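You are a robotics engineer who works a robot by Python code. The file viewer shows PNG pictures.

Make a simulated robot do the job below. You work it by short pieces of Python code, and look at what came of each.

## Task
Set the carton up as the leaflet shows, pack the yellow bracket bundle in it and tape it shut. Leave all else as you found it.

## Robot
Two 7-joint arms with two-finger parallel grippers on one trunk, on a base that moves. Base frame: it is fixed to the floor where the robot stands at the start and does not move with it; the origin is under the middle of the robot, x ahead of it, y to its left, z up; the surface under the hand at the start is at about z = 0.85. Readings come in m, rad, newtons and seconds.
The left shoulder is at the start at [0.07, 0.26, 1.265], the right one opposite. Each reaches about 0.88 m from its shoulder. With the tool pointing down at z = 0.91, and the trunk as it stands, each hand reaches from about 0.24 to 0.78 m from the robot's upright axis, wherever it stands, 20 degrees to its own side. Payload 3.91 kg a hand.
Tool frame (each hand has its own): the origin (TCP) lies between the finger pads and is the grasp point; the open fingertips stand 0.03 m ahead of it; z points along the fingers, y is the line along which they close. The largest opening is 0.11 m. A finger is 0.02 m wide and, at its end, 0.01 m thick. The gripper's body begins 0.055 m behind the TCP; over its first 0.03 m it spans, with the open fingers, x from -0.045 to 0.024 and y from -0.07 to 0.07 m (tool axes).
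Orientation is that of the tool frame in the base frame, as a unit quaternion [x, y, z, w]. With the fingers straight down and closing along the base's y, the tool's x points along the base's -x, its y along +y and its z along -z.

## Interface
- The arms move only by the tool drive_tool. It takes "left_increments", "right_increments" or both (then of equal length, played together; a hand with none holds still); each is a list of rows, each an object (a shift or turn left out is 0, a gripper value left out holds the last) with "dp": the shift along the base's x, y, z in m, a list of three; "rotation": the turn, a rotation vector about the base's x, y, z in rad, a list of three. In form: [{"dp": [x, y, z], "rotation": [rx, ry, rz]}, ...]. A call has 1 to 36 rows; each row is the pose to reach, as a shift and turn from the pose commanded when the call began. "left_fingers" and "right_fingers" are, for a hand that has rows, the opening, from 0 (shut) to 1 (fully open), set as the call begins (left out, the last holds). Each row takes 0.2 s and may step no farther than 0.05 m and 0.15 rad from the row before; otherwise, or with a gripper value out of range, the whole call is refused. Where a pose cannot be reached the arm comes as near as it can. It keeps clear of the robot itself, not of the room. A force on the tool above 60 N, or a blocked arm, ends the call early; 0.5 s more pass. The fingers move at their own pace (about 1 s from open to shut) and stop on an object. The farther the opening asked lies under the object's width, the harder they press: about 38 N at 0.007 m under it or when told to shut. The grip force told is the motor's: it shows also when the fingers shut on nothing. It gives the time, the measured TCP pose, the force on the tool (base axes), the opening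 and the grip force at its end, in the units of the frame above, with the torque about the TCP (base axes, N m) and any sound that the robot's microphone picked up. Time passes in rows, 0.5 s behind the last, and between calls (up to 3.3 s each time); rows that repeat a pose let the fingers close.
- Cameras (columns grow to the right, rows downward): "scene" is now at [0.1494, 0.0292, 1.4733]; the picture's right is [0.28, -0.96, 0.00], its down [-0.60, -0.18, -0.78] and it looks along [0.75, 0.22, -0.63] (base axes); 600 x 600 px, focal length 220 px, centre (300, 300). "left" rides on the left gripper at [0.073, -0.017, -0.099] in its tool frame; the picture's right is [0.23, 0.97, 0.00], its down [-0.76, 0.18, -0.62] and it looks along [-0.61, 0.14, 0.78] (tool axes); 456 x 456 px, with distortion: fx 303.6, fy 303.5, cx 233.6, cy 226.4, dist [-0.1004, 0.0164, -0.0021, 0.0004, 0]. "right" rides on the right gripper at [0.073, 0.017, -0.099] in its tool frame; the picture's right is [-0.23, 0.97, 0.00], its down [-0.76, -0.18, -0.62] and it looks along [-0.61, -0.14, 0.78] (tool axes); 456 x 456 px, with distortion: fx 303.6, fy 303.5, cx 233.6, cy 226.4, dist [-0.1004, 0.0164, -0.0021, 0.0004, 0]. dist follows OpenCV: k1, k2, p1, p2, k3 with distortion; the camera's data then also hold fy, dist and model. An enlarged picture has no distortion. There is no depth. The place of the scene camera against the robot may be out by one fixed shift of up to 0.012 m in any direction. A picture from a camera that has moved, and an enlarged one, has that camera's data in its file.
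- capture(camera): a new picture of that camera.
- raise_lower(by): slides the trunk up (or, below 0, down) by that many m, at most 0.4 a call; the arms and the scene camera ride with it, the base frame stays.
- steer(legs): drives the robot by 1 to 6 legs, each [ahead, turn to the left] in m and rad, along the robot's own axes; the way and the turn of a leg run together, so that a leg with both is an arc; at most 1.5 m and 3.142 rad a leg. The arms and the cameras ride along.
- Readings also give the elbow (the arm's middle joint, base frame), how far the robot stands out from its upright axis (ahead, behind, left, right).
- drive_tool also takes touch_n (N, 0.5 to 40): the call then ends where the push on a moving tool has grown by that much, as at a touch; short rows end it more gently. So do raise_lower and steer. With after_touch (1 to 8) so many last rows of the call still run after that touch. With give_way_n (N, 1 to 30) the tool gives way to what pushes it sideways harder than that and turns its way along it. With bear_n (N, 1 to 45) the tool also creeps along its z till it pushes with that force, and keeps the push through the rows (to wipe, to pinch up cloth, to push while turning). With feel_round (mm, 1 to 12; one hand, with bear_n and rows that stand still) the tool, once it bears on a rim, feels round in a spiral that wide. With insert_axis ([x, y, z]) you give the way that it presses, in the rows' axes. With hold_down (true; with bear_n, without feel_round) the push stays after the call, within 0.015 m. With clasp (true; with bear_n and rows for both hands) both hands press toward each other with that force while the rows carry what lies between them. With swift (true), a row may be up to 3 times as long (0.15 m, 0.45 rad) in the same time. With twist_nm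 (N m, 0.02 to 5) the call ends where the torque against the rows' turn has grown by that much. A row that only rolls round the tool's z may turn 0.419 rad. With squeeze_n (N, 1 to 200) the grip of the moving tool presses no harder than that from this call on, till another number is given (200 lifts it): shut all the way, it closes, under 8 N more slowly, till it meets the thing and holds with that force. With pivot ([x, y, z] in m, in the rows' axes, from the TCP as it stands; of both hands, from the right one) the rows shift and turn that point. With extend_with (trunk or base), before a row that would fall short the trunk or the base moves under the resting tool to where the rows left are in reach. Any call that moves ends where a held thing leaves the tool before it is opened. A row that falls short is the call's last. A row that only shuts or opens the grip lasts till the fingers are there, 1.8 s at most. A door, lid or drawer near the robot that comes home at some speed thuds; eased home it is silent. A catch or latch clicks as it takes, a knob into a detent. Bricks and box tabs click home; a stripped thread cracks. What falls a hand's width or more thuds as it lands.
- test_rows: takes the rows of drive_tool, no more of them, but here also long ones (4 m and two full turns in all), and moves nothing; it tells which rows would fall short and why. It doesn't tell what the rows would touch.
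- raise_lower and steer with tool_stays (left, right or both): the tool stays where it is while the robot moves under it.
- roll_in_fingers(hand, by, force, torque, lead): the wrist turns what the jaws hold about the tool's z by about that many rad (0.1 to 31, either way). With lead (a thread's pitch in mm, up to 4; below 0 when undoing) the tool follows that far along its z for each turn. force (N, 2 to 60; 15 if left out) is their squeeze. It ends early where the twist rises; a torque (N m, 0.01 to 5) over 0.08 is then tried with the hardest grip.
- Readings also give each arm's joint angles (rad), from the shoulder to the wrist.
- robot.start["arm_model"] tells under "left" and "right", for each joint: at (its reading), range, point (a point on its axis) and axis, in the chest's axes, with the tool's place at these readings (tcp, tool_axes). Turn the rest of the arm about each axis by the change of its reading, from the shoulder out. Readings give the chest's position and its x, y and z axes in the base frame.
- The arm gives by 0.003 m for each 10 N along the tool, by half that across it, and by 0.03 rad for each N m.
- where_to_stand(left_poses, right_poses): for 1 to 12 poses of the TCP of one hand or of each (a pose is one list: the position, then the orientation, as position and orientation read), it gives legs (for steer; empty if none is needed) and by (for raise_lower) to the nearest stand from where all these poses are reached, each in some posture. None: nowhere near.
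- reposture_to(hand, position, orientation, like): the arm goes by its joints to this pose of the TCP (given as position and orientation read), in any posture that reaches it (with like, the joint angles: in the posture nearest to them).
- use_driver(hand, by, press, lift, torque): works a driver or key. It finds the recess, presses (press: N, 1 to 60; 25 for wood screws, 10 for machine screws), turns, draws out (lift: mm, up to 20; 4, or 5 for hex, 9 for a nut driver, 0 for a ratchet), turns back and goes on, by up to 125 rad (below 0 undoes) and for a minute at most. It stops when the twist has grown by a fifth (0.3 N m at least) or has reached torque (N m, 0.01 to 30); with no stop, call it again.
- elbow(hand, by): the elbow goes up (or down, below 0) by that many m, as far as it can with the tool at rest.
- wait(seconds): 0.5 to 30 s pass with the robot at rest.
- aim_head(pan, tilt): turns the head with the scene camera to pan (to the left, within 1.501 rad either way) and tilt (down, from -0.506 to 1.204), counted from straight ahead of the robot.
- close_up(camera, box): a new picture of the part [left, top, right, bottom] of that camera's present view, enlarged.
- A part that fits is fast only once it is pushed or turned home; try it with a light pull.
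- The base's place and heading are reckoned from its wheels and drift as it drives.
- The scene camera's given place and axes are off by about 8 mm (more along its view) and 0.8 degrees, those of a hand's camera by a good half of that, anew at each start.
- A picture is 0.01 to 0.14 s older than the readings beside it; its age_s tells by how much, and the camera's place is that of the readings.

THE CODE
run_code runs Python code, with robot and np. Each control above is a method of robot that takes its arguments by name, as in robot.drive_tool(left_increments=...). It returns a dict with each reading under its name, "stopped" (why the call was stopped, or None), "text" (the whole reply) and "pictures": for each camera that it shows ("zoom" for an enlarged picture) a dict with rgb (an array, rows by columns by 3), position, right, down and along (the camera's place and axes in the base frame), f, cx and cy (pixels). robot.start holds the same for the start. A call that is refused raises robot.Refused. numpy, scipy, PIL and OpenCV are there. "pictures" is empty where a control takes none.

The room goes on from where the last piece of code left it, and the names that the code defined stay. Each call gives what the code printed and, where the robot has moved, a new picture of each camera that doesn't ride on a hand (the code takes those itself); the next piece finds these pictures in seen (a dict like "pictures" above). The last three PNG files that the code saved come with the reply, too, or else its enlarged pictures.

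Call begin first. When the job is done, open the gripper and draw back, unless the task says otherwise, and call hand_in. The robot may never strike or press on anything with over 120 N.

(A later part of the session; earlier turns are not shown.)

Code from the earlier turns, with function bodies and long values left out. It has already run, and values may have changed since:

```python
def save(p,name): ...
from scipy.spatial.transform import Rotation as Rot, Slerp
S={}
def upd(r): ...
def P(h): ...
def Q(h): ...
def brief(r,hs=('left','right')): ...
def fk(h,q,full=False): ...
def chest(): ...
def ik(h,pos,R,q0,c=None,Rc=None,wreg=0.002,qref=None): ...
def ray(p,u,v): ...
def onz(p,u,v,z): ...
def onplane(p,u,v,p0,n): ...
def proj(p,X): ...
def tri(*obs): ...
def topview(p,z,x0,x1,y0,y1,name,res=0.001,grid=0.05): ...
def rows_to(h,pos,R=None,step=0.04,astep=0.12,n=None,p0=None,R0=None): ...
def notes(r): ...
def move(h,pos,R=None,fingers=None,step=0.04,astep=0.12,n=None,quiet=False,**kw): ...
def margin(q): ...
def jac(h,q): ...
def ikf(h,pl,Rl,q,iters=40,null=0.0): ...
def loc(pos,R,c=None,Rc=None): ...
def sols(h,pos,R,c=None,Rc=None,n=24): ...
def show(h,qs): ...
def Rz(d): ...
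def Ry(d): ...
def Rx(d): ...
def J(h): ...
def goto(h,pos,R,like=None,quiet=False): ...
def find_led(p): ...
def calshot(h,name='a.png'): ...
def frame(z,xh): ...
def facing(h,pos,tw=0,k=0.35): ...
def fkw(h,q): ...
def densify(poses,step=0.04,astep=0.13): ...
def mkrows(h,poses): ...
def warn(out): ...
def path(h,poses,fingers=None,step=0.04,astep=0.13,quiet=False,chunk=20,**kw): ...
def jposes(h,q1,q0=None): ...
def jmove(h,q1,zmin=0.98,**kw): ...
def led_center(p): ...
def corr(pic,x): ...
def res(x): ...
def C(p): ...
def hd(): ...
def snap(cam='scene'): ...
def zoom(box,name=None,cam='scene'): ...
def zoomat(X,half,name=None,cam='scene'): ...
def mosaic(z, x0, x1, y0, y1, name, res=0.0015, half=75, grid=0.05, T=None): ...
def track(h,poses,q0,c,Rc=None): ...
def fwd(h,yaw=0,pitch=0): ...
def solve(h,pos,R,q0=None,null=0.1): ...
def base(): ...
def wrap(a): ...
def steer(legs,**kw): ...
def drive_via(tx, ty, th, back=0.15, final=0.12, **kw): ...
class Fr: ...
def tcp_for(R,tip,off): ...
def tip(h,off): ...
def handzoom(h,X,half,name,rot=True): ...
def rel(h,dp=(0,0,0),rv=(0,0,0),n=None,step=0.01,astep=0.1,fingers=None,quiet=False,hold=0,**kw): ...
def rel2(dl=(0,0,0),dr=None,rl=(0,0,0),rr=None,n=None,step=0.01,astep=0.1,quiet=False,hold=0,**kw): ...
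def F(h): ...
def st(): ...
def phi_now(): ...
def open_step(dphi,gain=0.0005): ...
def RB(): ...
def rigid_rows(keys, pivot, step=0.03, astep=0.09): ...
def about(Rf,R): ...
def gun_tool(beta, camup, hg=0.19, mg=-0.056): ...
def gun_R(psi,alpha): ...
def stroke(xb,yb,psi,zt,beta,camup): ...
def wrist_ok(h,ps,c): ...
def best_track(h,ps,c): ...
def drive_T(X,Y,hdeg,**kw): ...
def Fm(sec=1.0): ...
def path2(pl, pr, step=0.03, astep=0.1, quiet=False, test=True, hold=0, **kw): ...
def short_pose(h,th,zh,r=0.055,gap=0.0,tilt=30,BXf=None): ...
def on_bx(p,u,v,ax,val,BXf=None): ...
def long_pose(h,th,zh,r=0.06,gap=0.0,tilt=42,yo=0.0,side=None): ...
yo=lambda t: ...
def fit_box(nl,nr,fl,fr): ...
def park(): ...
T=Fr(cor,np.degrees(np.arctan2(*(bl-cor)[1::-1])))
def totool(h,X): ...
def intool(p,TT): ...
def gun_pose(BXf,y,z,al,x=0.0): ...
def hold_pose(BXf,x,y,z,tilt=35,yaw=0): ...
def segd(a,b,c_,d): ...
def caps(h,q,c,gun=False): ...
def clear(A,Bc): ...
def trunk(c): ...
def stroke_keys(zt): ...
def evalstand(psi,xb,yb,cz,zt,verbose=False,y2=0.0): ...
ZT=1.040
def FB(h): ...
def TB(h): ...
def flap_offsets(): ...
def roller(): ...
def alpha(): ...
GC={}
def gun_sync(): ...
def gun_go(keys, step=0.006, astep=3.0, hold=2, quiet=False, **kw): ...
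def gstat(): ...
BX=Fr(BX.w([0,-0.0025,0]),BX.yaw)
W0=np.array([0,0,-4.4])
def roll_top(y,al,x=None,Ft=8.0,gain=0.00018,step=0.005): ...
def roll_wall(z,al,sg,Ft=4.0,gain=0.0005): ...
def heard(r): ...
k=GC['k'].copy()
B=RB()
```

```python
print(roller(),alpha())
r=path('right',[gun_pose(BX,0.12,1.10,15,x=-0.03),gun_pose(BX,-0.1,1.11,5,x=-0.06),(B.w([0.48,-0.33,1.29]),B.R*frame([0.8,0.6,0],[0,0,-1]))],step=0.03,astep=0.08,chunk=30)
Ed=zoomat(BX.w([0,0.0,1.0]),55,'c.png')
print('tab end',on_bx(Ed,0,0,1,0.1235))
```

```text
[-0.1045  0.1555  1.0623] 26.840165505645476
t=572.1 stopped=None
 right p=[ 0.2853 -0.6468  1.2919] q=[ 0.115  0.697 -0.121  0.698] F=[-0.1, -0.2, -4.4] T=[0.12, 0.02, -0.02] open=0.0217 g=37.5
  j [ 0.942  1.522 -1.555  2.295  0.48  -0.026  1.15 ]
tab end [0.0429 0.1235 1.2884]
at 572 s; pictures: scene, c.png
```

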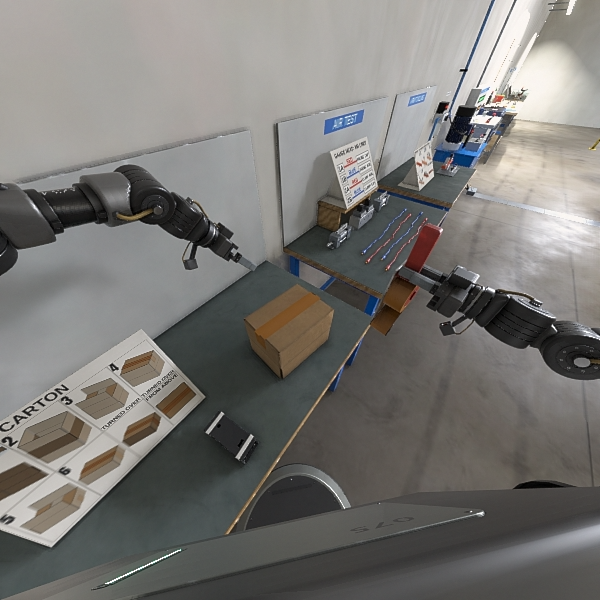

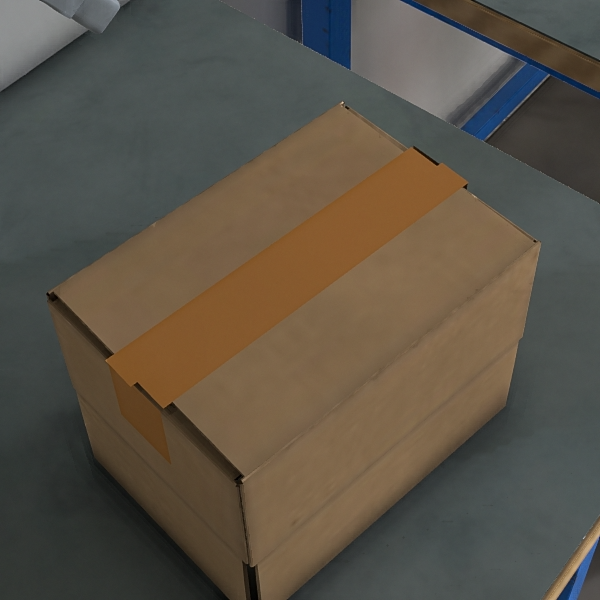

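```python
print('left tab ends',on_bx(Ed,122,413,1,0.124),on_bx(Ed,170,463,1,0.124))
BXT=(T.l(BX.o),BX.yaw-T.yaw)
r=path('left',[(B.w([0.5,0.15,1.27]),B.R*frame([0.2,-0.55,-0.8],[0,1,0]))],quiet=True)
drive_T(-0.36,-0.2,0,back=0.4,final=0.15)
print('robot in table frame',T.l(np.r_[base()[:2],0]),np.degrees(base()[2])-T.yaw)
upd(robot.aim_head(pan=0.0,tilt=0.85))
Gz=zoomat(T.w([0.1,-0.1,0.85]),70,'a.png')
```

```text
left tab ends [0.025  0.124  0.9809] [-0.0225  0.124   0.9825]
[[-0.4    0.   ]
 [ 0.    -0.19 ]
 [-0.053  0.   ]
 [ 0.     0.955]
 [ 0.15   0.   ]]
base [ 0.1925  0.2951 -0.201 ] -11.516451682129548 stopped None out [0.571, 0.284, 0.579, 0.707]
robot in table frame [-0.3644 -0.1917  0.    ] 0.7452023909943097
at 583 s; pictures: scene, a.png
```

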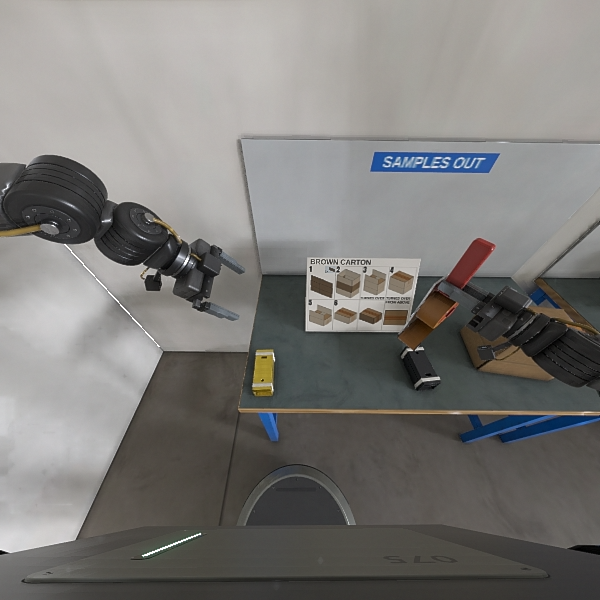

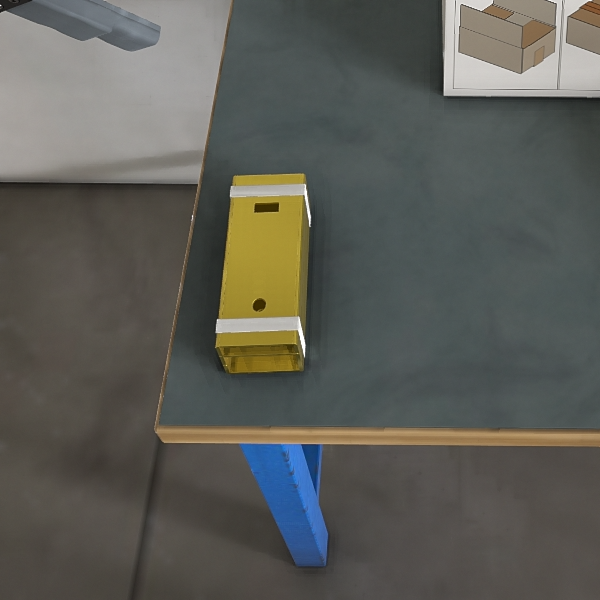

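```python
cor=onz(Gz,156,426,.851); e2=onz(Gz,598,430,.851); bl=onz(Gz,232,2,.851); print(T.l(cor),T.l(e2),T.l(bl))
T=Fr(cor,T.yaw+np.degrees(np.arctan2(*(T.l(bl)-T.l(cor))[1::-1]))*0.5); print(T.yaw)
Rd=T.R*frame([0,0,-1],[0,-1,0])
ps=[(T.w([0.12,-0.40,1.2]),T.R*frame([0.5,0.4,-0.75],[0,-0.7,-0.7])),(T.w([0.12,-0.30,1.05]),Rd),(T.w([0.12,-0.30,0.905]),Rd)]
print(robot.test_rows(right_increments=mkrows('right',ps))['text'])
r=path('right',ps,step=0.03,astep=0.08,chunk=36)
r=rel('right',[0,0,-0.02],step=0.002,touch_n=3)
Gz=zoomat(T.w([0.12,-0.37,0.88]),60,'a.png')
```

```text
[0.0052 0.0003 0.851 ] [ 0.0064 -0.3324  0.851 ] [0.4166 0.0016 0.851 ]
-12.173860634778096
every row is in reach
t=590.1 stopped=None
 right p=[0.6512 0.0854 0.9023] q=[-0.629  0.777  0.003  0.001] F=[-0.1, 0.4, -3.7] T=[0.3, 0.03, 0.01] open=0.0217 g=38.3
  j [ 1.239  0.187 -2.     1.342 -1.019 -0.208  1.178]
  ! stopped in row 9 (right hand): the force on the tool changed by as much as was asked; the commanded pose now lies on the row's line, as far along as the tool got
t=592.3 stopped=stopped in row 9 (right hand): the force on the tool changed by as much as was asked; the commanded pose now lies on the row's line, as far along as the tool got
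 right p=[0.6508 0.0863 0.8923] q=[-0.628  0.778  0.002 -0.001] F=[-1.0, 0.4, -4.2] T=[0.2, 0.06, 0.0] open=0.0217 g=38.5
at 592 s; pictures: scene, a.png
```

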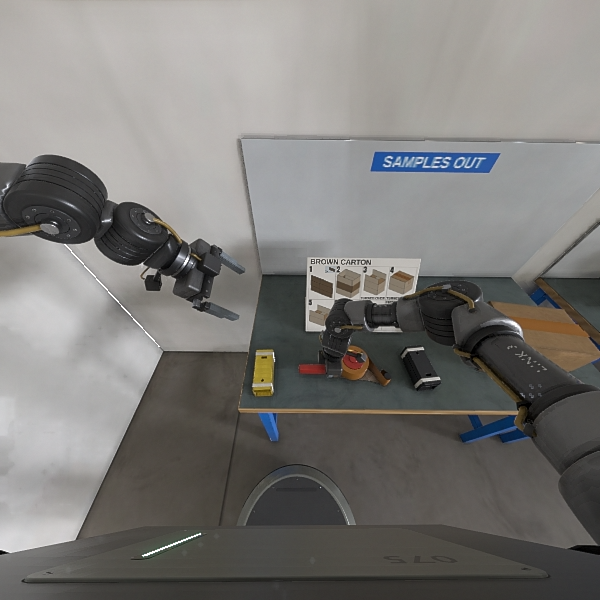

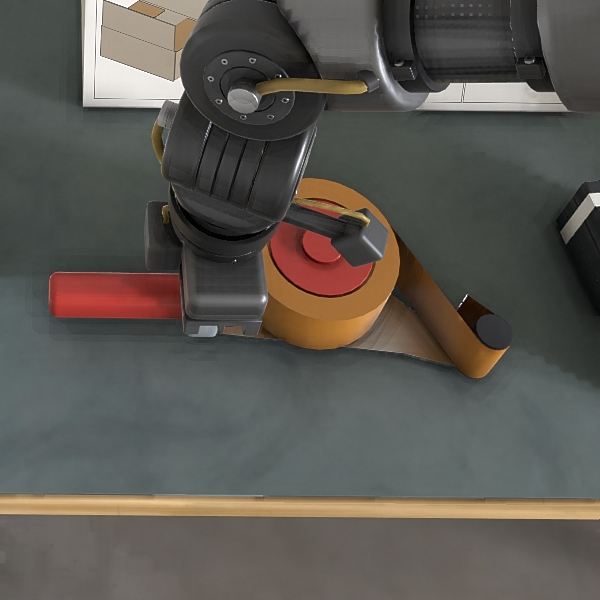

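```python
rel('right',[0,0,-0.0015],hold=3)
rel('right',fingers=0.45,hold=3,quiet=True)
rel('right',[0,0,0.15],step=0.02,quiet=True)
B=RB()
r=path('right',[(B.w([0.5,-0.15,1.25]),B.R*frame([0.2,0.55,-0.8],[0,-1,0]))],quiet=True)
Gz=zoomat(T.w([0.12,-0.37,0.88]),60,'a.png')
drive_T(-0.30,-0.98,-8,back=0.3,final=0.3)
print('robot in table frame',T.l(np.r_[base()[:2],0]),np.degrees(base()[2])-T.yaw)
Ed=zoomat(T.w([0.21,-0.98,0.97]),70,'c.png')
```

```text
t=593.2 stopped=None
 right p=[0.6502 0.0868 0.8904] q=[-0.628  0.778 -0.002 -0.002] F=[0.1, -1.3, -0.8] T=[-0.01, 0.01, -0.03] open=0.0217 g=37.5
[[-0.3    0.   ]
 [ 0.    -1.484]
 [ 0.747  0.   ]
 [ 0.     1.333]
 [ 0.3    0.   ]]
base [ 0.125  -0.4794 -0.31  ] -17.76169164905552 stopped None out [0.569, 0.284, 0.579, 0.583]
robot in table frame [-0.2725 -0.9628  0.    ] -5.587831014277425
at 613 s; pictures: scene, a.png, c.png
```

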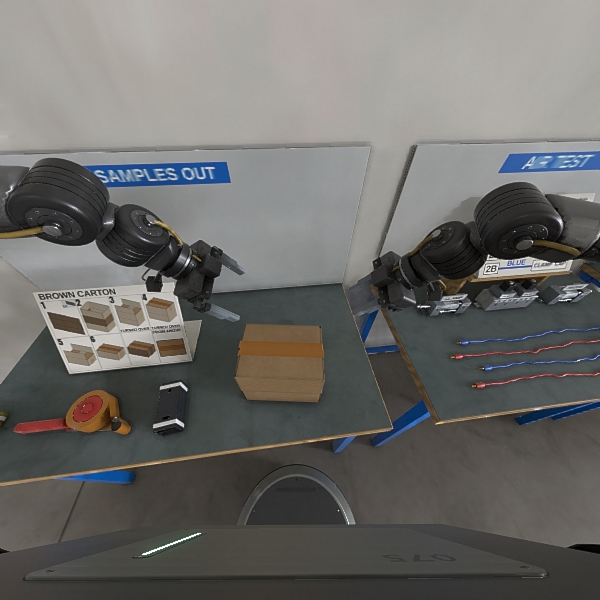

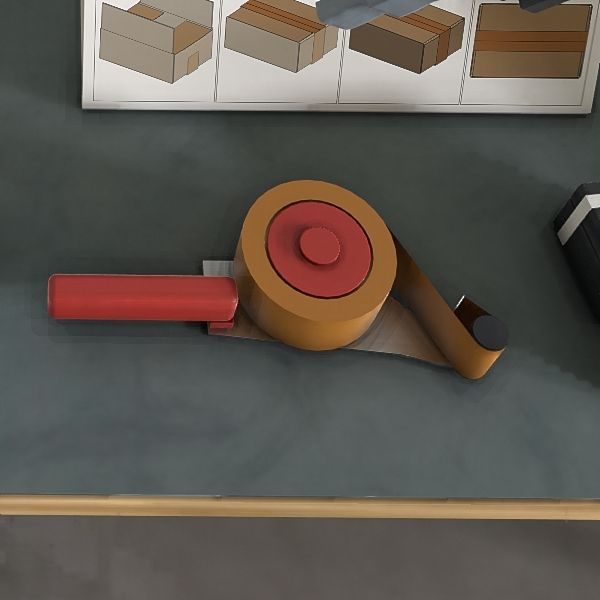

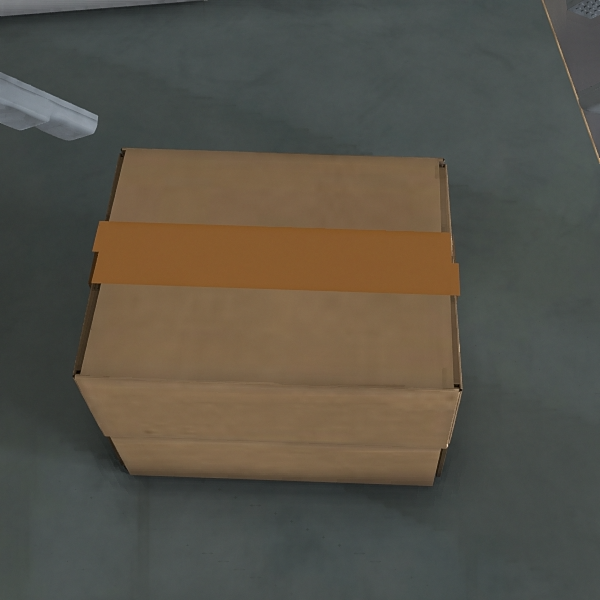

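```python
BX=fit_box(onz(Ed,74,376,1.037),onz(Ed,462,390,1.037),onz(Ed,121,148,1.037),onz(Ed,446,159,1.037))
print('table right edge',T.l(onz(Ed,543,3,.851)),T.l(onz(Ed,598,157,.851)))
def clasp_pose(h,BXf,cx,cz,gap,ang=45):
    s=1 if h=='left' else -1; a=np.radians(ang)
    R=BXf.R*frame([np.cos(a),-s*np.sin(a),0],[0,s,0])
    return BXf.w([cx,s*(0.1225+gap),cz])-R.apply([-0.01,0,0.03]),R
a=[clasp_pose(h,BX,0,0.988,0.05) for h in('left','right')]
up=np.array([0,0,0.13])
r=path2([(a[0][0]+up,a[0][1]),a[0]],[(a[1][0]+up,a[1][1]),a[1]],left_fingers=0.5,right_fingers=0.5,step=0.035,astep=0.12)
print(T.l(S['left_elbow']),T.l(S['right_elbow']))
pl=snap('left'); save(pl,'a.png'); pr=snap('right'); save(pr,'b.png')
```

```text
centre T [ 0.2119 -0.9628  1.037 ] yaw T -7.7 skew 1.6 L 0.2436 W 0.1747
table right edge [ 0.6121 -1.2757  0.851 ] [ 0.3976 -1.2803  0.851 ]
t=617.5 stopped=None
 left p=[ 0.6521 -0.3879  0.9857] q=[0.691 0.152 0.154 0.69 ] F=[0.0, 0.5, -0.5] T=[0.01, 0.01, 0.02] open=0.0549 g=0.1
 right p=[ 0.516  -0.7661  0.9888] q=[ 0.597 -0.379  0.38  -0.596] F=[-0.6, 0.3, -0.7] T=[0.0, -0.05, 0.01] open=0.0548 g=0.2
  j [ 0.6    0.845 -1.852  1.459  0.937  0.367 -0.518] [ 0.344  0.733 -1.45   1.637  0.667  0.222 -0.86 ]
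[-0.0072 -0.4592  1.2021] [-0.1474 -1.4636  1.1479]
at 617 s; pictures: scene, a.png, b.png
```

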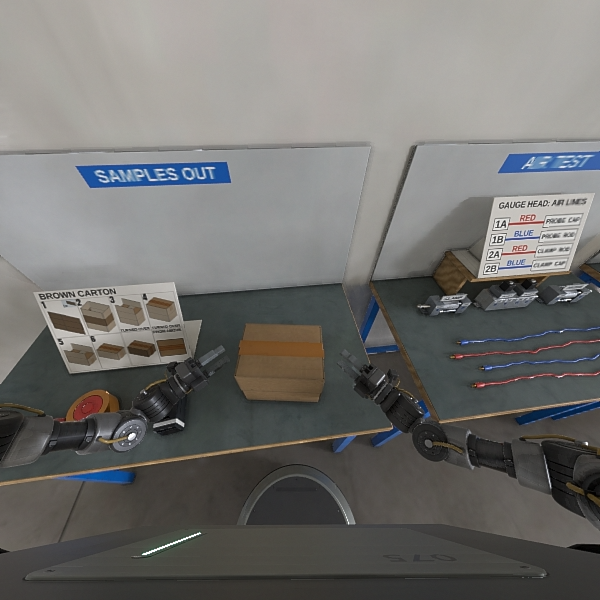

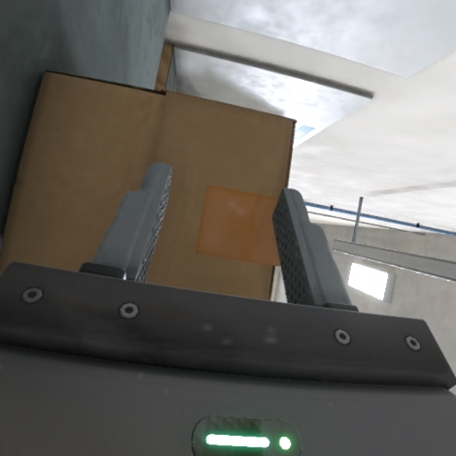

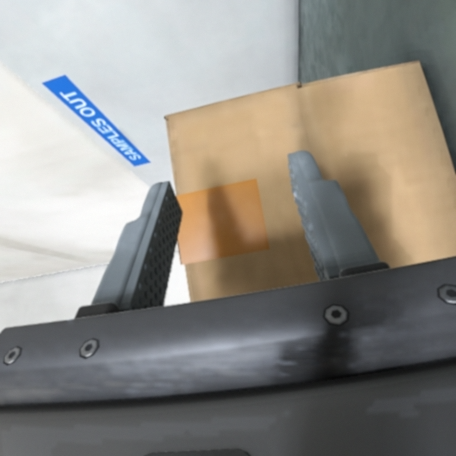

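```python
def squeeze(Ft=8,maxn=12):
    for i in range(maxn):
        fl,fr=FB('left')[1],-FB('right')[1]
        if i>0 and (fl+fr)/2>Ft: break
        rel2(BX.R.apply([0,-0.0015,0]),BX.R.apply([0,0.0015,0]),hold=3,quiet=True)
        print(BX.l(tip('left',[-0.01,0,0.03])),BX.l(tip('right',[-0.01,0,0.03])),np.round(FB('left'),1),np.round(FB('right'),1))
a=[clasp_pose(h,BX,0,0.988,0.005) for h in('left','right')]
r=path2([a[0]],[a[1]],step=0.01,quiet=True)
squeeze()
def cmid(): return (tip('left',[-0.01,0,0.03])+tip('right',[-0.01,0,0.03]))/2
mid=cmid(); tgt=T.w([0.2,-1.0,1.045])
keys=[([0,0,0.03],Rot.identity()),(tgt-mid,Rz(3))]+[(tgt-mid,Rz(3+3*f)*about(BX.R,Ry(90*f))) for f in(0.5,1.0)]+[(tgt-mid+[0,0,-0.09],Rz(6)*about(BX.R,Ry(90)))]
rows=rigid_rows(keys,mid,step=0.03,astep=0.09); print(len(rows['left_increments']),robot.test_rows(**rows)['text'])
```

```text
[0.0015 0.1261 0.9898] [-0.0001 -0.1252  0.9864] [0.3 0.3 0.2] [-0.6 -0.1 -0.4]
[0.0014 0.1261 0.9898] [-0.002  -0.1244  0.9877] [ 0.8  0.1 -0.5] [ 1.1 -0.3 -0.3]
[0.001  0.1244 0.9905] [-0.0013 -0.1245  0.988 ] [0.1 0.  0.5] [ 0.6 -1.   0.1]
[0.0011 0.1241 0.9903] [-0.0007 -0.1225  0.9877] [-0.5  4.3  0.4] [-0.7 -2.9 -0.4]
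[0.0005 0.1238 0.9899] [-0.0003 -0.1226  0.9874] [-0.9  6.3  0.6] [-0.  -6.4  0.6]
[0.0008 0.1238 0.9898] [-0.0014 -0.1232  0.9874] [-0.6 11.5 -0.3] [  1.  -10.8   0.1]
24 every row is in reach
at 624 s; pictures: scene
```

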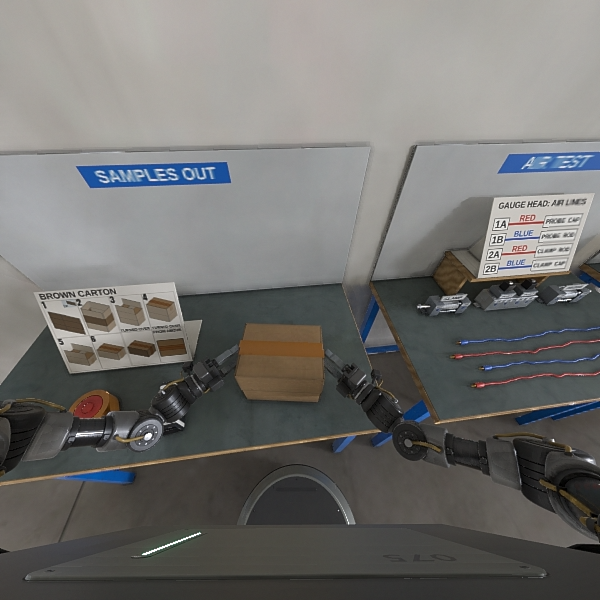

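```python
rel2(BX.R.apply([0,-0.001,0]),BX.R.apply([0,0.001,0]),hold=1,quiet=True)
mid=cmid(); rows=rigid_rows([([0,0,0.03],Rot.identity()),(tgt-mid,Rz(3))],mid,step=0.008,astep=0.03)
r=upd(robot.drive_tool(**rows)); warn(r); BX=Fr(cmid(),BX.yaw+3); print(FB('left'),FB('right'))
if FB('left')[1]>6 and r['stopped'] is None:
    mid=cmid(); rows=rigid_rows([([0,0,0],Rz(3*f)*about(BX.R,Ry(90*f))) for f in(0.5,1.0)],mid,step=0.008,astep=0.05)
    r=upd(robot.drive_tool(**rows)); warn(r); BX=Fr(cmid(),BX.yaw+3); print(FB('left'),FB('right'),cmid())
Ed=zoomat(cmid(),90,'c.png')
```

```text
[ 1.0268 14.2072  0.5   ] [  0.3826 -14.7209  -1.3   ]
[ 0.6769 13.9679 -1.1   ] [  0.56  -13.972  -0.5  ] [ 0.5793 -0.616   1.045 ]
at 634 s; pictures: scene, c.png
```

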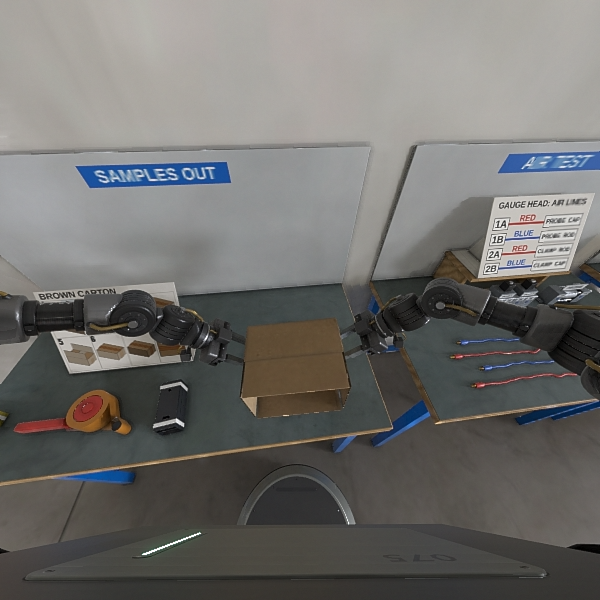

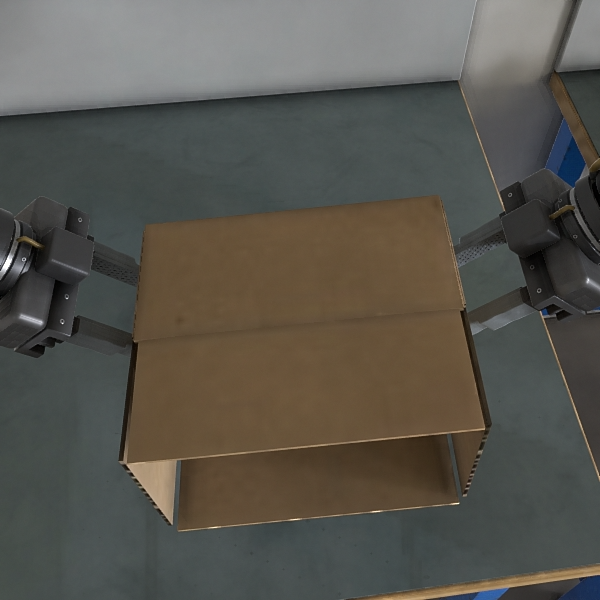

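```python
def lower_until(zfast,Fz=2.0,maxn=10):
    rel2([0,0,zfast-cmid()[2]],step=0.008,hold=2,quiet=True)
    for i in range(maxn):
        rel2([0,0,-0.0015],hold=4,quiet=True); f=F('left')+F('right'); print(cmid()[2],f)
        if f[2]>Fz: break
lower_until(0.944)
rel2(BX.R.apply([0,0.008,0]),BX.R.apply([0,-0.008,0]),step=0.002,quiet=True)
rel2(BX.R.apply([0,0.022,0]),BX.R.apply([0,-0.022,0]),step=0.008,quiet=True)
Ed=zoomat(BX.w([0,0,0.95]),80,'c.png')
```

```text
0.9425990723273721 [-0.7  1.5 -0.9]
0.9401990723273721 [-0.2  1.  -0.2]
0.9390925431864088 [ 1.1 -0.7  0.5]
0.9374009470256219 [-1.4 -0.4  0.8]
0.9372567542058761 [-0.1  0.2  4.8]
at 645 s; pictures: scene, c.png
```

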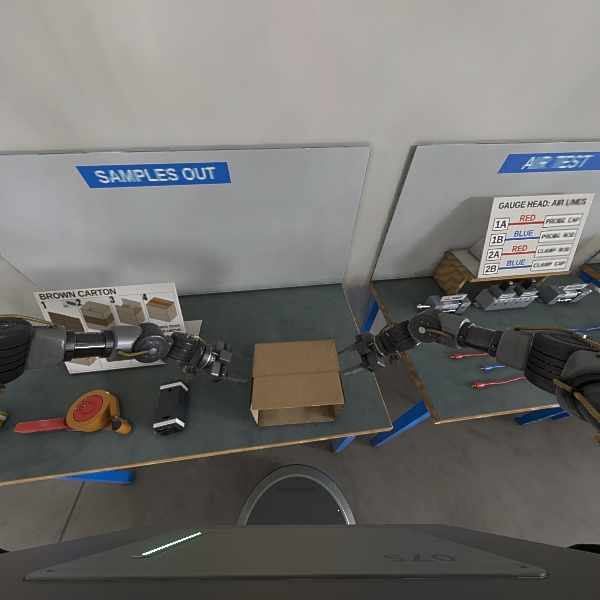

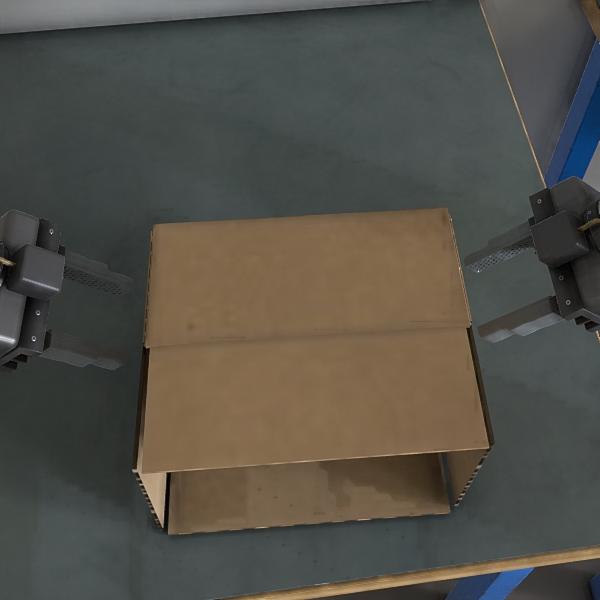

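```python
zt_=1.0245
pts=[BX.l(onz(Ed,u,v,zt_)) for u,v in((153,225),(447,208),(146,347),(471,326))]; print(np.array(pts))
c_=np.mean(pts,0); d=(pts[0]+pts[2]-pts[1]-pts[3])
BX=Fr(BX.w(c_),BX.yaw+np.degrees(np.arctan2(d[1],d[0]))-90); print(T.l(BX.o),BX.yaw-T.yaw)
CX,CZ=-0.012,0.955
def rot_about(pose,c,R): return (c+R.apply(pose[0]-c),R*pose[1])
cc=BX.w([CX,0,CZ+0.02])
L=[rot_about(clasp_pose('left',BX,CX,CZ+0.02,0.022),cc,about(BX.R,Ry(a))) for a in(90,45,0)]+[clasp_pose('left',BX,CX,CZ,0.006)]
R_=[rot_about(clasp_pose('right',BX,CX,CZ+0.02,0.022),cc,about(BX.R,Ry(a))) for a in(90,45,0)]+[clasp_pose('right',BX,CX,CZ,0.006)]
r=path2(L,R_,step=0.015,astep=0.1)
if not r['bad']: squeeze(Ft=11)
Ed=zoomat(BX.w([0,0.05,0.95]),110,'c.png')
```

```text
[[ 0.0395  0.1197  1.0245]
 [ 0.0397 -0.1231  1.0245]
 [-0.0627  0.1183  1.0245]
 [-0.0629 -0.1234  1.0245]]
[ 0.1887 -1.0023  0.    ] -1.66559641126649
t=649.8 stopped=None
 left p=[ 0.5783 -0.4578  0.9544] q=[0.681 0.189 0.189 0.681] F=[-0.7, -0.2, 0.0] T=[-0.03, 0.02, -0.02] open=0.0550 g=0.0
 right p=[ 0.5062 -0.7614  0.9546] q=[-0.614  0.348 -0.35   0.616] F=[0.9, 0.5, 0.8] T=[0.01, 0.01, -0.01] open=0.0548 g=0.1
  j [ 0.494  0.656 -1.927  1.504  1.096  0.15  -0.719] [ 0.354  0.7   -1.491  1.484  0.651  0.382 -0.801]
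[-0.0129  0.126   0.9544] [-0.0111 -0.1269  0.9557] [0.8 0.5 0.9] [ 0.7 -0.4 -0.2]
[-0.0131  0.1241  0.9552] [-0.0124 -0.1269  0.9554] [ 0.4 -0.8 -0.6] [ 0.8 -0.4  1. ]
[-0.0123  0.1234  0.955 ] [-0.0108 -0.1248  0.9554] [-0.4  0.5  1.1] [-0.7 -1.4 -0.4]
[-0.0123  0.1232  0.9549] [-0.0105 -0.1241  0.9547] [0.2 4.6 1. ] [ 0.4 -3.5 -0.7]
[-0.0121  0.123   0.955 ] [-0.0101 -0.1239  0.9552] [-1.   6.6  1.5] [-0.2 -4.8 -0.5]
[-0.0126  0.1239  0.9557] [-0.0115 -0.1232  0.9548] [-0.8 11.   0.9] [ 1.1 -9.3 -0.1]
[-0.0127  0.1239  0.9556] [-0.0099 -0.1237  0.9551] [-0.9 13.1  2.4] [ -0.2 -13.2   0.5]
at 656 s; pictures: scene, c.png
```

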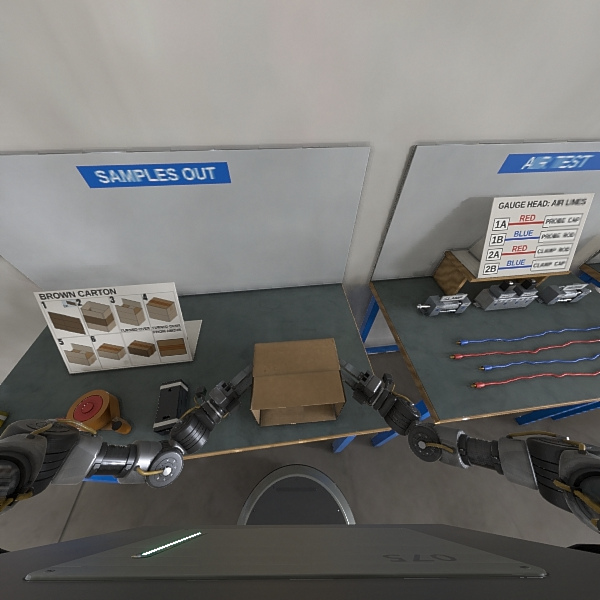

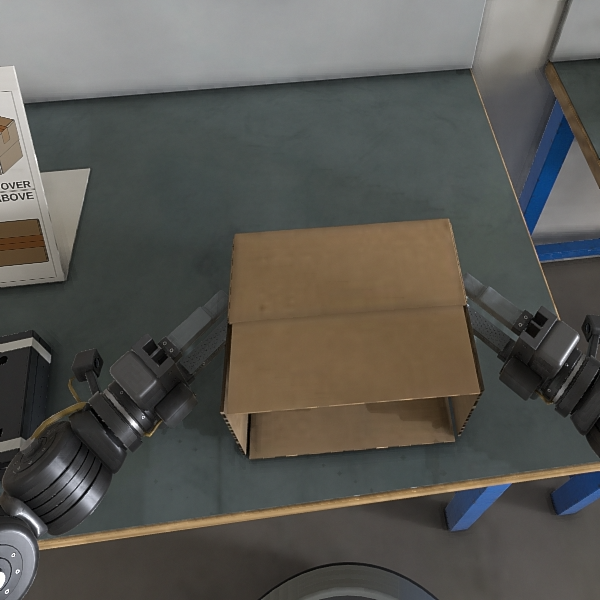

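```python
mid=cmid(); tgt=T.w([0.215,-1.0,1.0])
keys=[([0,0,0.02],Rot.identity()),(tgt-mid,Rot.identity())]+[(tgt-mid,about(BX.R,Ry(a))) for a in(45,90)]+[(tgt-mid+[0,0,-0.087],about(BX.R,Ry(90)))]
t=robot.test_rows(**rigid_rows(keys,mid))['text']; print(t)
if 'every row' in t:
    r=upd(robot.drive_tool(**rigid_rows(keys[:2],mid,step=0.008))); warn(r); print(FB('left'),FB('right'))
    mid=cmid(); r=upd(robot.drive_tool(**rigid_rows([([0,0,0],about(BX.R,Ry(a))) for a in(45,90)],mid,step=0.008,astep=0.05))); warn(r); print(FB('left'),FB('right'),cmid())
    Ed=zoomat(cmid(),90,'a.png')
    if r['stopped'] is None and FB('left')[1]>5: lower_until(0.922)
Ed=zoomat(cmid(),90,'c.png')
```

```text
every row is in reach
[-0.1742 12.8308 -1.9   ] [  0.322  -12.1765   0.7   ]
[-1.4126 12.4227 -0.1   ] [  0.1728 -13.2431  -0.8   ] [ 0.5936 -0.6195  0.9996]
0.9199678724696219 [ 0.8  0.3 -0.6]
0.9181178724696217 [-0.4 -0.1 -0.5]
0.9167800182281514 [-0.6  0.2 -1.6]
0.9157678724696219 [ 1.9  0.8 -1.1]
0.9141339847576737 [ 1.2 -1.3 -0.1]
0.9131448820150398 [ 0.8 -0.2  2.4]
at 674 s; pictures: scene, a.png, c.png
```

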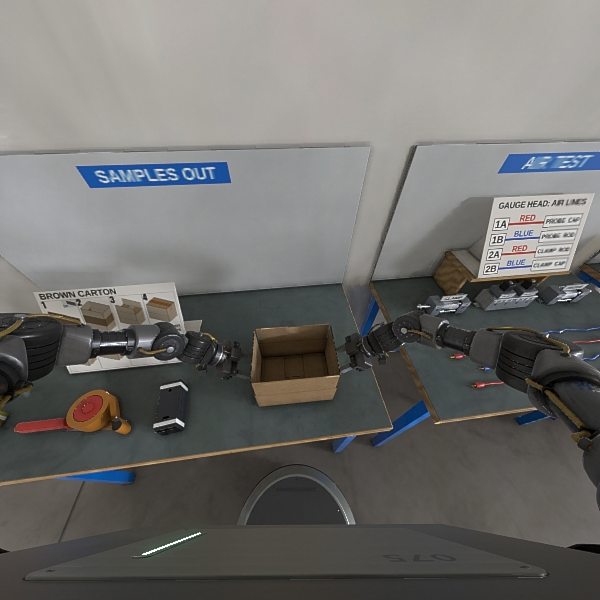

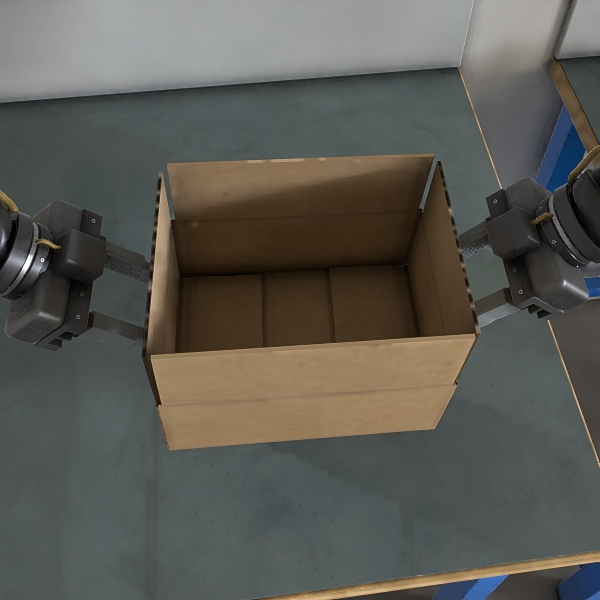

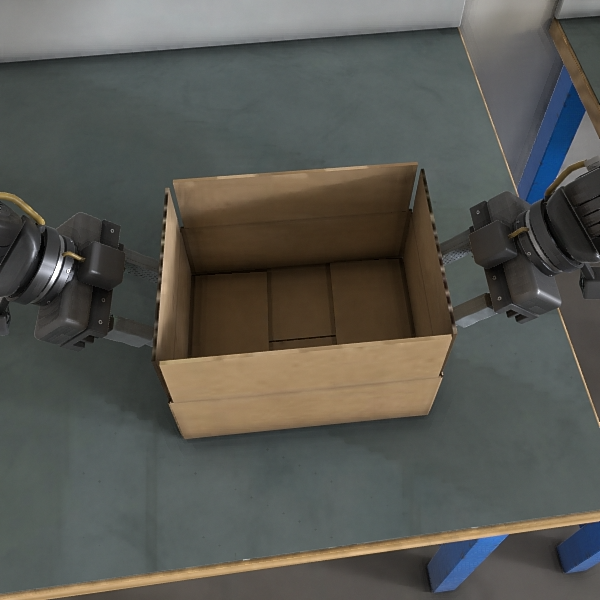

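```python
rel2(BX.R.apply([0,0.008,0]),BX.R.apply([0,-0.008,0]),step=0.002,quiet=True)
rel2(BX.R.apply([0,0.04,0.05]),BX.R.apply([0,-0.04,0.05]),step=0.012,quiet=True)
B=RB()
def park():
    B=RB()
    return path2([(B.w([0.48,0.2,1.22]),B.R*frame([0.1,-0.55,-0.8],[0,1,0]))],[(B.w([0.48,-0.2,1.22]),B.R*frame([0.1,0.55,-0.8],[0,-1,0]))],step=0.04,astep=0.13,quiet=True)
park()
Ed=zoomat(T.w([0.2,-1.0,0.95]),70,'c.png')
drive_T(-0.37,-0.25,0,back=0.3,final=0.3)
print('robot in table frame',T.l(np.r_[base()[:2],0]),np.degrees(base()[2])-T.yaw)
B=RB(); path('left',[(B.w([0.45,0.36,1.22]),Q('left'))],quiet=True)
Gz=zoomat(T.w([0.1,-0.1,0.85]),60,'a.png')
```

```text
[[-0.3    0.   ]
 [ 0.    -1.33 ]
 [-0.691  0.   ]
 [ 0.     1.427]
 [ 0.3    0.   ]]
base [ 0.1701  0.25   -0.193 ] -11.058085446024888 stopped None out [0.53, 0.284, 0.614, 0.619]
robot in table frame [-0.3823 -0.2403  0.    ] 1.115775188753208
at 695 s; pictures: scene, c.png, a.png
```

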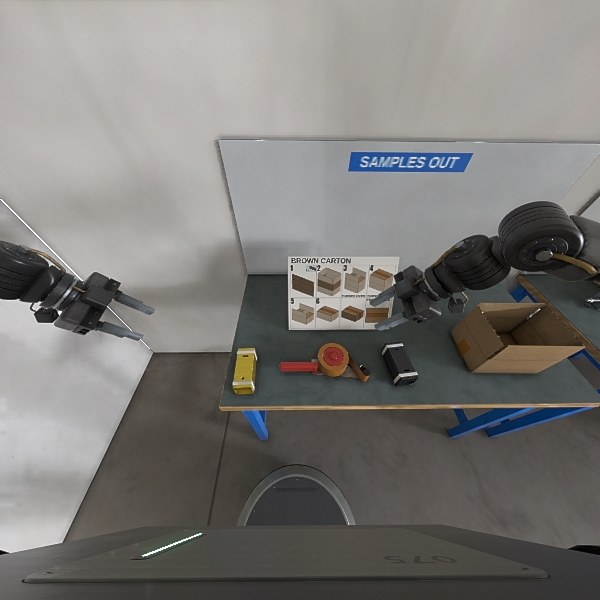

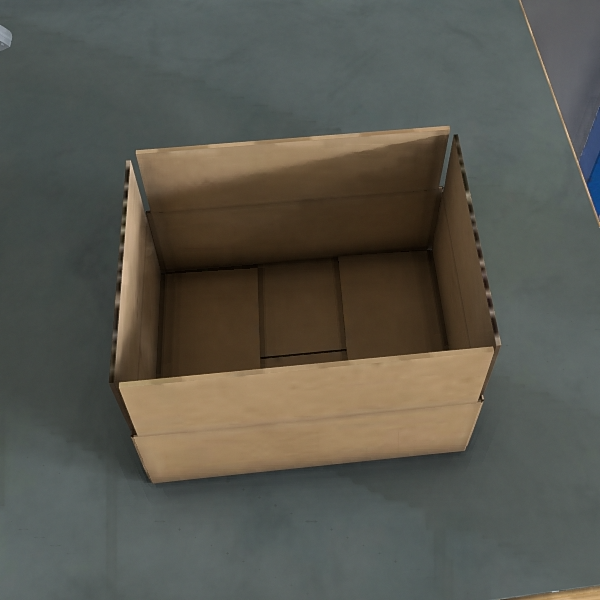

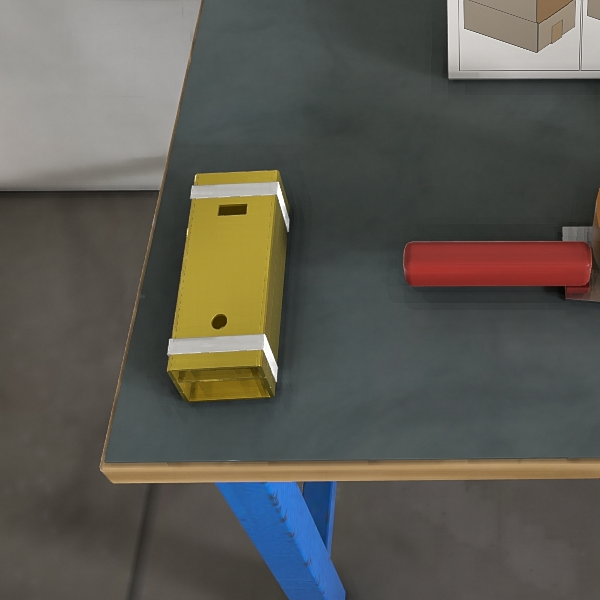

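```python
cor=onz(Gz,102,462,.851); e2=onz(Gz,598,460,.851); bl=onz(Gz,201,2,.851); print(T.l(cor),T.l(e2),T.l(bl))
T=Fr(cor,T.yaw+np.degrees(np.arctan2(*(T.l(bl)-T.l(cor))[1::-1]))*0.5)
fb=[onz(Gz,187,401,.851),onz(Gz,274,397,.851)]; print('front bottom',T.l(fb[0]),T.l(fb[1]))
for z in(0.905,0.91,0.915): print(z,[T.l(onz(Gz,u,v,z)) for u,v in((167,369),(262,365),(195,174),(277,170))])
```

```text
[-0.0094  0.0165  0.851 ] [-0.0017 -0.3066  0.851 ] [0.3695 0.0282 0.851 ]
front bottom [ 0.0387 -0.0477  0.851 ] [ 0.0416 -0.1058  0.851 ]
0.905 [array([ 0.0404, -0.0456,  0.905 ]), array([ 0.0432, -0.1057,  0.905 ]), array([ 0.1797, -0.0371,  0.905 ]), array([ 0.1834, -0.0958,  0.905 ])]
0.91 [array([ 0.0386, -0.047 ,  0.91  ]), array([ 0.0414, -0.1068,  0.91  ]), array([ 0.1769, -0.0387,  0.91  ]), array([ 0.1806, -0.0969,  0.91  ])]
0.915 [array([ 0.0368, -0.0485,  0.915 ]), array([ 0.0396, -0.1078,  0.915 ]), array([ 0.1741, -0.0402,  0.915 ]), array([ 0.1778, -0.098 ,  0.915 ])]
at 695 s; pictures: none, as the robot has not moved
```

```python
q=np.array([onz(Gz,u,v,0.909) for u,v in((167,369),(262,365),(195,174),(277,170))]); c_=q.mean(0); d=q[2]+q[3]-q[0]-q[1]
YB=Fr(c_,np.degrees(np.arctan2(d[1],d[0]))); print(T.l(c_),YB.yaw-T.yaw)
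Ry_=YB.R*frame([0,0,-1],[1,0,0])
ps=[(YB.w([0,0,1.08]),Ry_),(YB.w([0,0,0.97]),Ry_),(YB.w([0,0,0.89]),Ry_)]
print(robot.test_rows(left_increments=mkrows('left',ps))['text'])
r=path('left',ps[:2],fingers=0.85,step=0.035,astep=0.12)
pl=snap('left'); save(pl,'a.png')
Gz=zoomat(YB.w([0,0,0.93]),55,'b.png')
```

```text
[ 0.1098 -0.0721  0.909 ] 3.7503297906959165
every row is in reach
t=698.8 stopped=None
 left p=[0.6847 0.3303 0.9682] q=[ 0.998 -0.063  0.001  0.   ] F=[-0.5, -0.3, -0.5] T=[0.03, 0.03, 0.0] open=0.0931 g=0.1
  j [ 1.452  0.337 -2.15   1.618 -0.955 -0.14  -0.236]
at 699 s; pictures: scene, a.png, b.png
```

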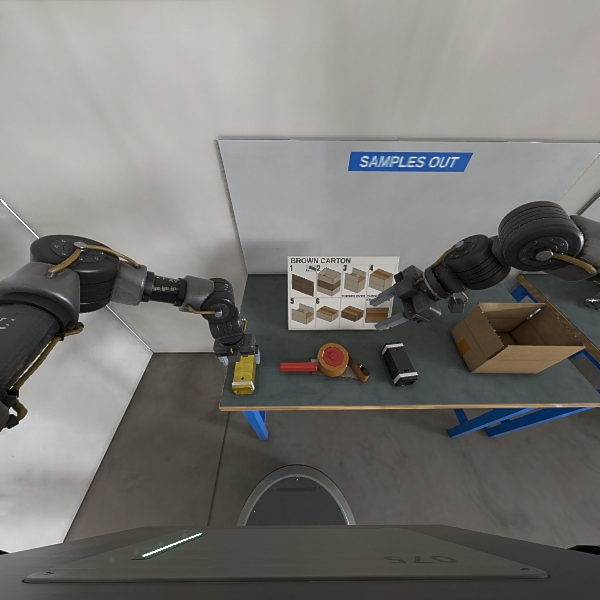

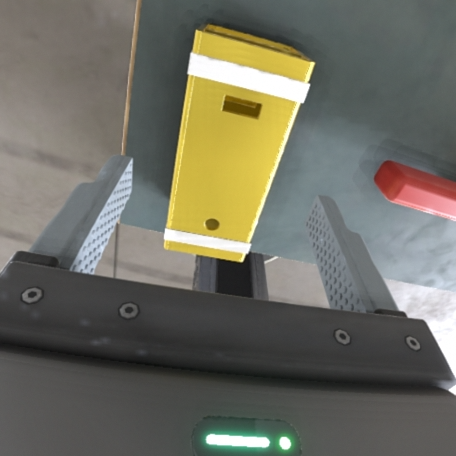

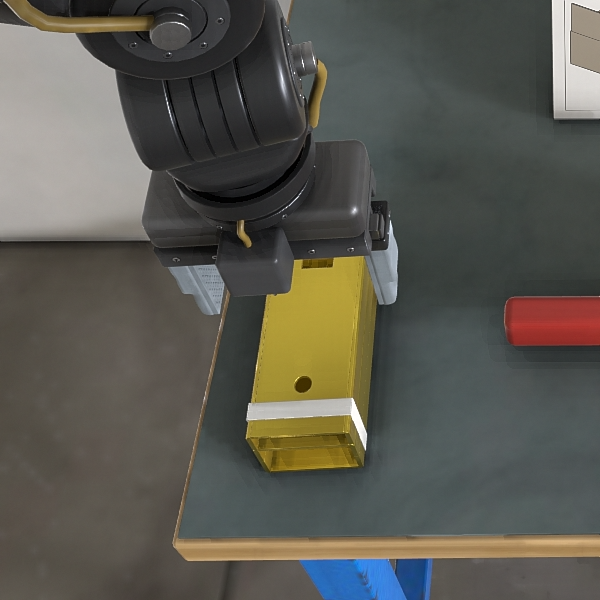

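```python
r=path('left',[(YB.w([0,0,0.889]),Ry_)],step=0.012)
rel('left',fingers=0.0,hold=4)
ZG=P('left')[2]
rel('left',[0,0,0.03],step=0.006,hold=4)
rel('left',[0,0,0.19],step=0.025,hold=2,quiet=True)
B=RB()
r=path('left',[(B.w([0.48,0.12,1.14]),B.R*frame([0,0,-1],[0,1,0]))],step=0.03,astep=0.1)
Gz=zoomat(P('left'),60,'b.png')
```

```text
! stops so far: 1, the hardest at 75 N
  ! stopped in row 6 (left hand): the force on the tool passed its limit at 75 N (the readings are from after the stop); the commanded pose is now the measured one
t=700.5 stopped=stopped in row 6 (left hand): the force on the tool passed its limit at 75 N (the readings are from after the stop); the commanded pose is now the measured one
 left p=[0.6903 0.3267 0.9372] q=[ 0.997 -0.063  0.003  0.037] F=[1.3, -2.6, 3.6] T=[-0.23, 0.07, 0.04] open=0.0934 g=1.7
  j [ 1.377  0.356 -2.143  1.539 -0.852 -0.152 -0.333]
  ! stops so far: 1, the hardest at 75 N
t=702.5 stopped=None
 left p=[0.69   0.3228 0.9389] q=[ 0.997 -0.07   0.003  0.03 ] F=[-0.8, -4.7, 9.1] T=[-0.19, -0.07, -0.07] open=0.0000 g=28.1
  ! stops so far: 1, the hardest at 75 N
t=704.7 stopped=None
 left p=[0.6898 0.3254 0.9673] q=[ 0.997 -0.069  0.003  0.025] F=[0.6, 0.3, 0.4] T=[-0.04, 0.01, 0.0] open=0.0000 g=27.6
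  ! stops so far: 1, the hardest at 75 N
  ! stops so far: 1, the hardest at 75 N
t=710.7 stopped=None
 left p=[0.6628 0.2779 1.1391] q=[ 0.77   0.638 -0.001  0.   ] F=[-0.8, 1.1, 1.0] T=[-0.03, 0.0, -0.03] open=0.0000 g=28.4
  j [ 1.735  0.293 -1.932  1.883 -1.225  0.056  1.58 ]
at 711 s; hardest force stop 75 N; pictures: scene, b.png
```

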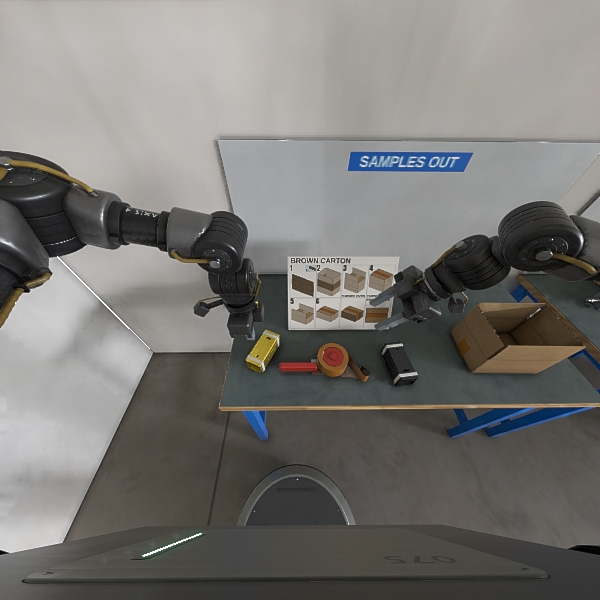

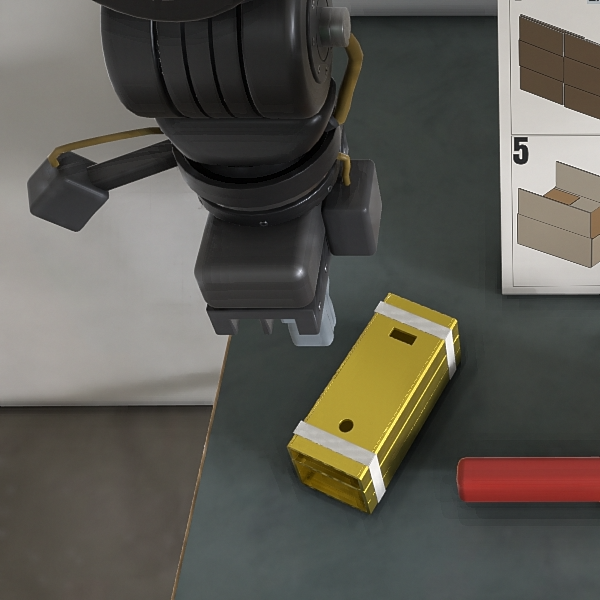

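```python
print('hover TCP',YB.l([0.6847,0.3303,0.9682]),'after stop',YB.l([0.6903,0.3267,0.9372]))
print('hand cam corners',[YB.l(onz(pl,u,v,0.909)) for u,v in((195,31),(315,62),(164,248),(243,262))])
print('cam',YB.l(pl['position']),pl['along'])
print('now',[T.l(onz(Gz,u,v,0.909)) for u,v in((288,447),(362,477),(388,293),(459,321))])
print(base(),S['chest position'],S['chest axes'])
r=upd(robot.wait(seconds=0.5)); print(r['text'])
path('left',[(B.w([0.45,0.36,1.16]),Q('left'))],quiet=True,fingers=1.0)
Gz=zoomat(T.w([0.13,-0.18,0.87]),70,'a.png')
```

```text
hover TCP [0.0023 0.0005 0.9682] after stop [ 0.0084 -0.0023  0.9372]
hand cam corners [array([0.0593, 0.0333, 0.909 ]), array([ 0.0598, -0.0245,  0.909 ]), array([-0.0768,  0.0338,  0.909 ]), array([-0.0775, -0.0242,  0.909 ])]
cam [0.0757 0.0198 1.0671] [-0.619  -0.0657 -0.7827]
now [array([ 0.1331, -0.0738,  0.909 ]), array([ 0.1115, -0.1275,  0.909 ]), array([ 0.2612, -0.1295,  0.909 ]), array([ 0.2363, -0.1857,  0.909 ])]
[ 0.17   0.25  -0.193] [0.171, 0.247, 1.4329] [[0.9816, -0.1911, -0.0002], [0.1911, 0.9816, 0.0001], [0.0002, -0.0001, 1.0]]
time: 711.2
left_position: [0.6628, 0.2777, 1.1392]
left_orientation: [0.77, 0.637, -0.001, 0.001]
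left_contact_force: [-0.3, -0.3, -0.5]
left_mean force: [0.3, 0.18, -0.02]
left_ft_torque: [0.0, -0.04, 0.01]
left_opening: 0.0
left_gripper_force: 28.4
left_joint angles: [1.737, 0.293, -1.932, 1.883, -1.223, 0.056, 1.576]
left_elbow: [0.6634, 0.4993, 1.4835]
right_position: [0.6024, -0.0456, 1.2214]
right_orientation: [-0.622, 0.724, 0.14, 0.265]
right_contact_force: [0.1, -0.4, 0.9]
right_mean force: [0.03, 0.21, -0.23]
right_ft_torque: [0.0, -0.01, 0.02]
right_opening: 0.0548
right_gripper_force: 0.0
right_joint angles: [1.457, 0.939, -1.363, 2.082, -1.112, 0.14, 1.138]
right_elbow: [0.3762, -0.3493, 1.4104]
trunk travel left (down, up): [-0.943, -0.003]
robot x, y, heading: [0.17, 0.25, -0.193]
stands out: [0.533, 0.284, 0.409, 0.619]
chest position: [0.1711, 0.247, 1.4329]
chest axes: [[0.9816, -0.1911, -0.0003], [0.1911, 0.9816, 0.0001], [0.0003, -0.0001, 1.0]]
head pan, tilt: [0.0, 0.85]
stops so far: 1, the hardest at 75 N
  ! stops so far: 1, the hardest at 75 N
at 713 s; pictures: scene, a.png
```

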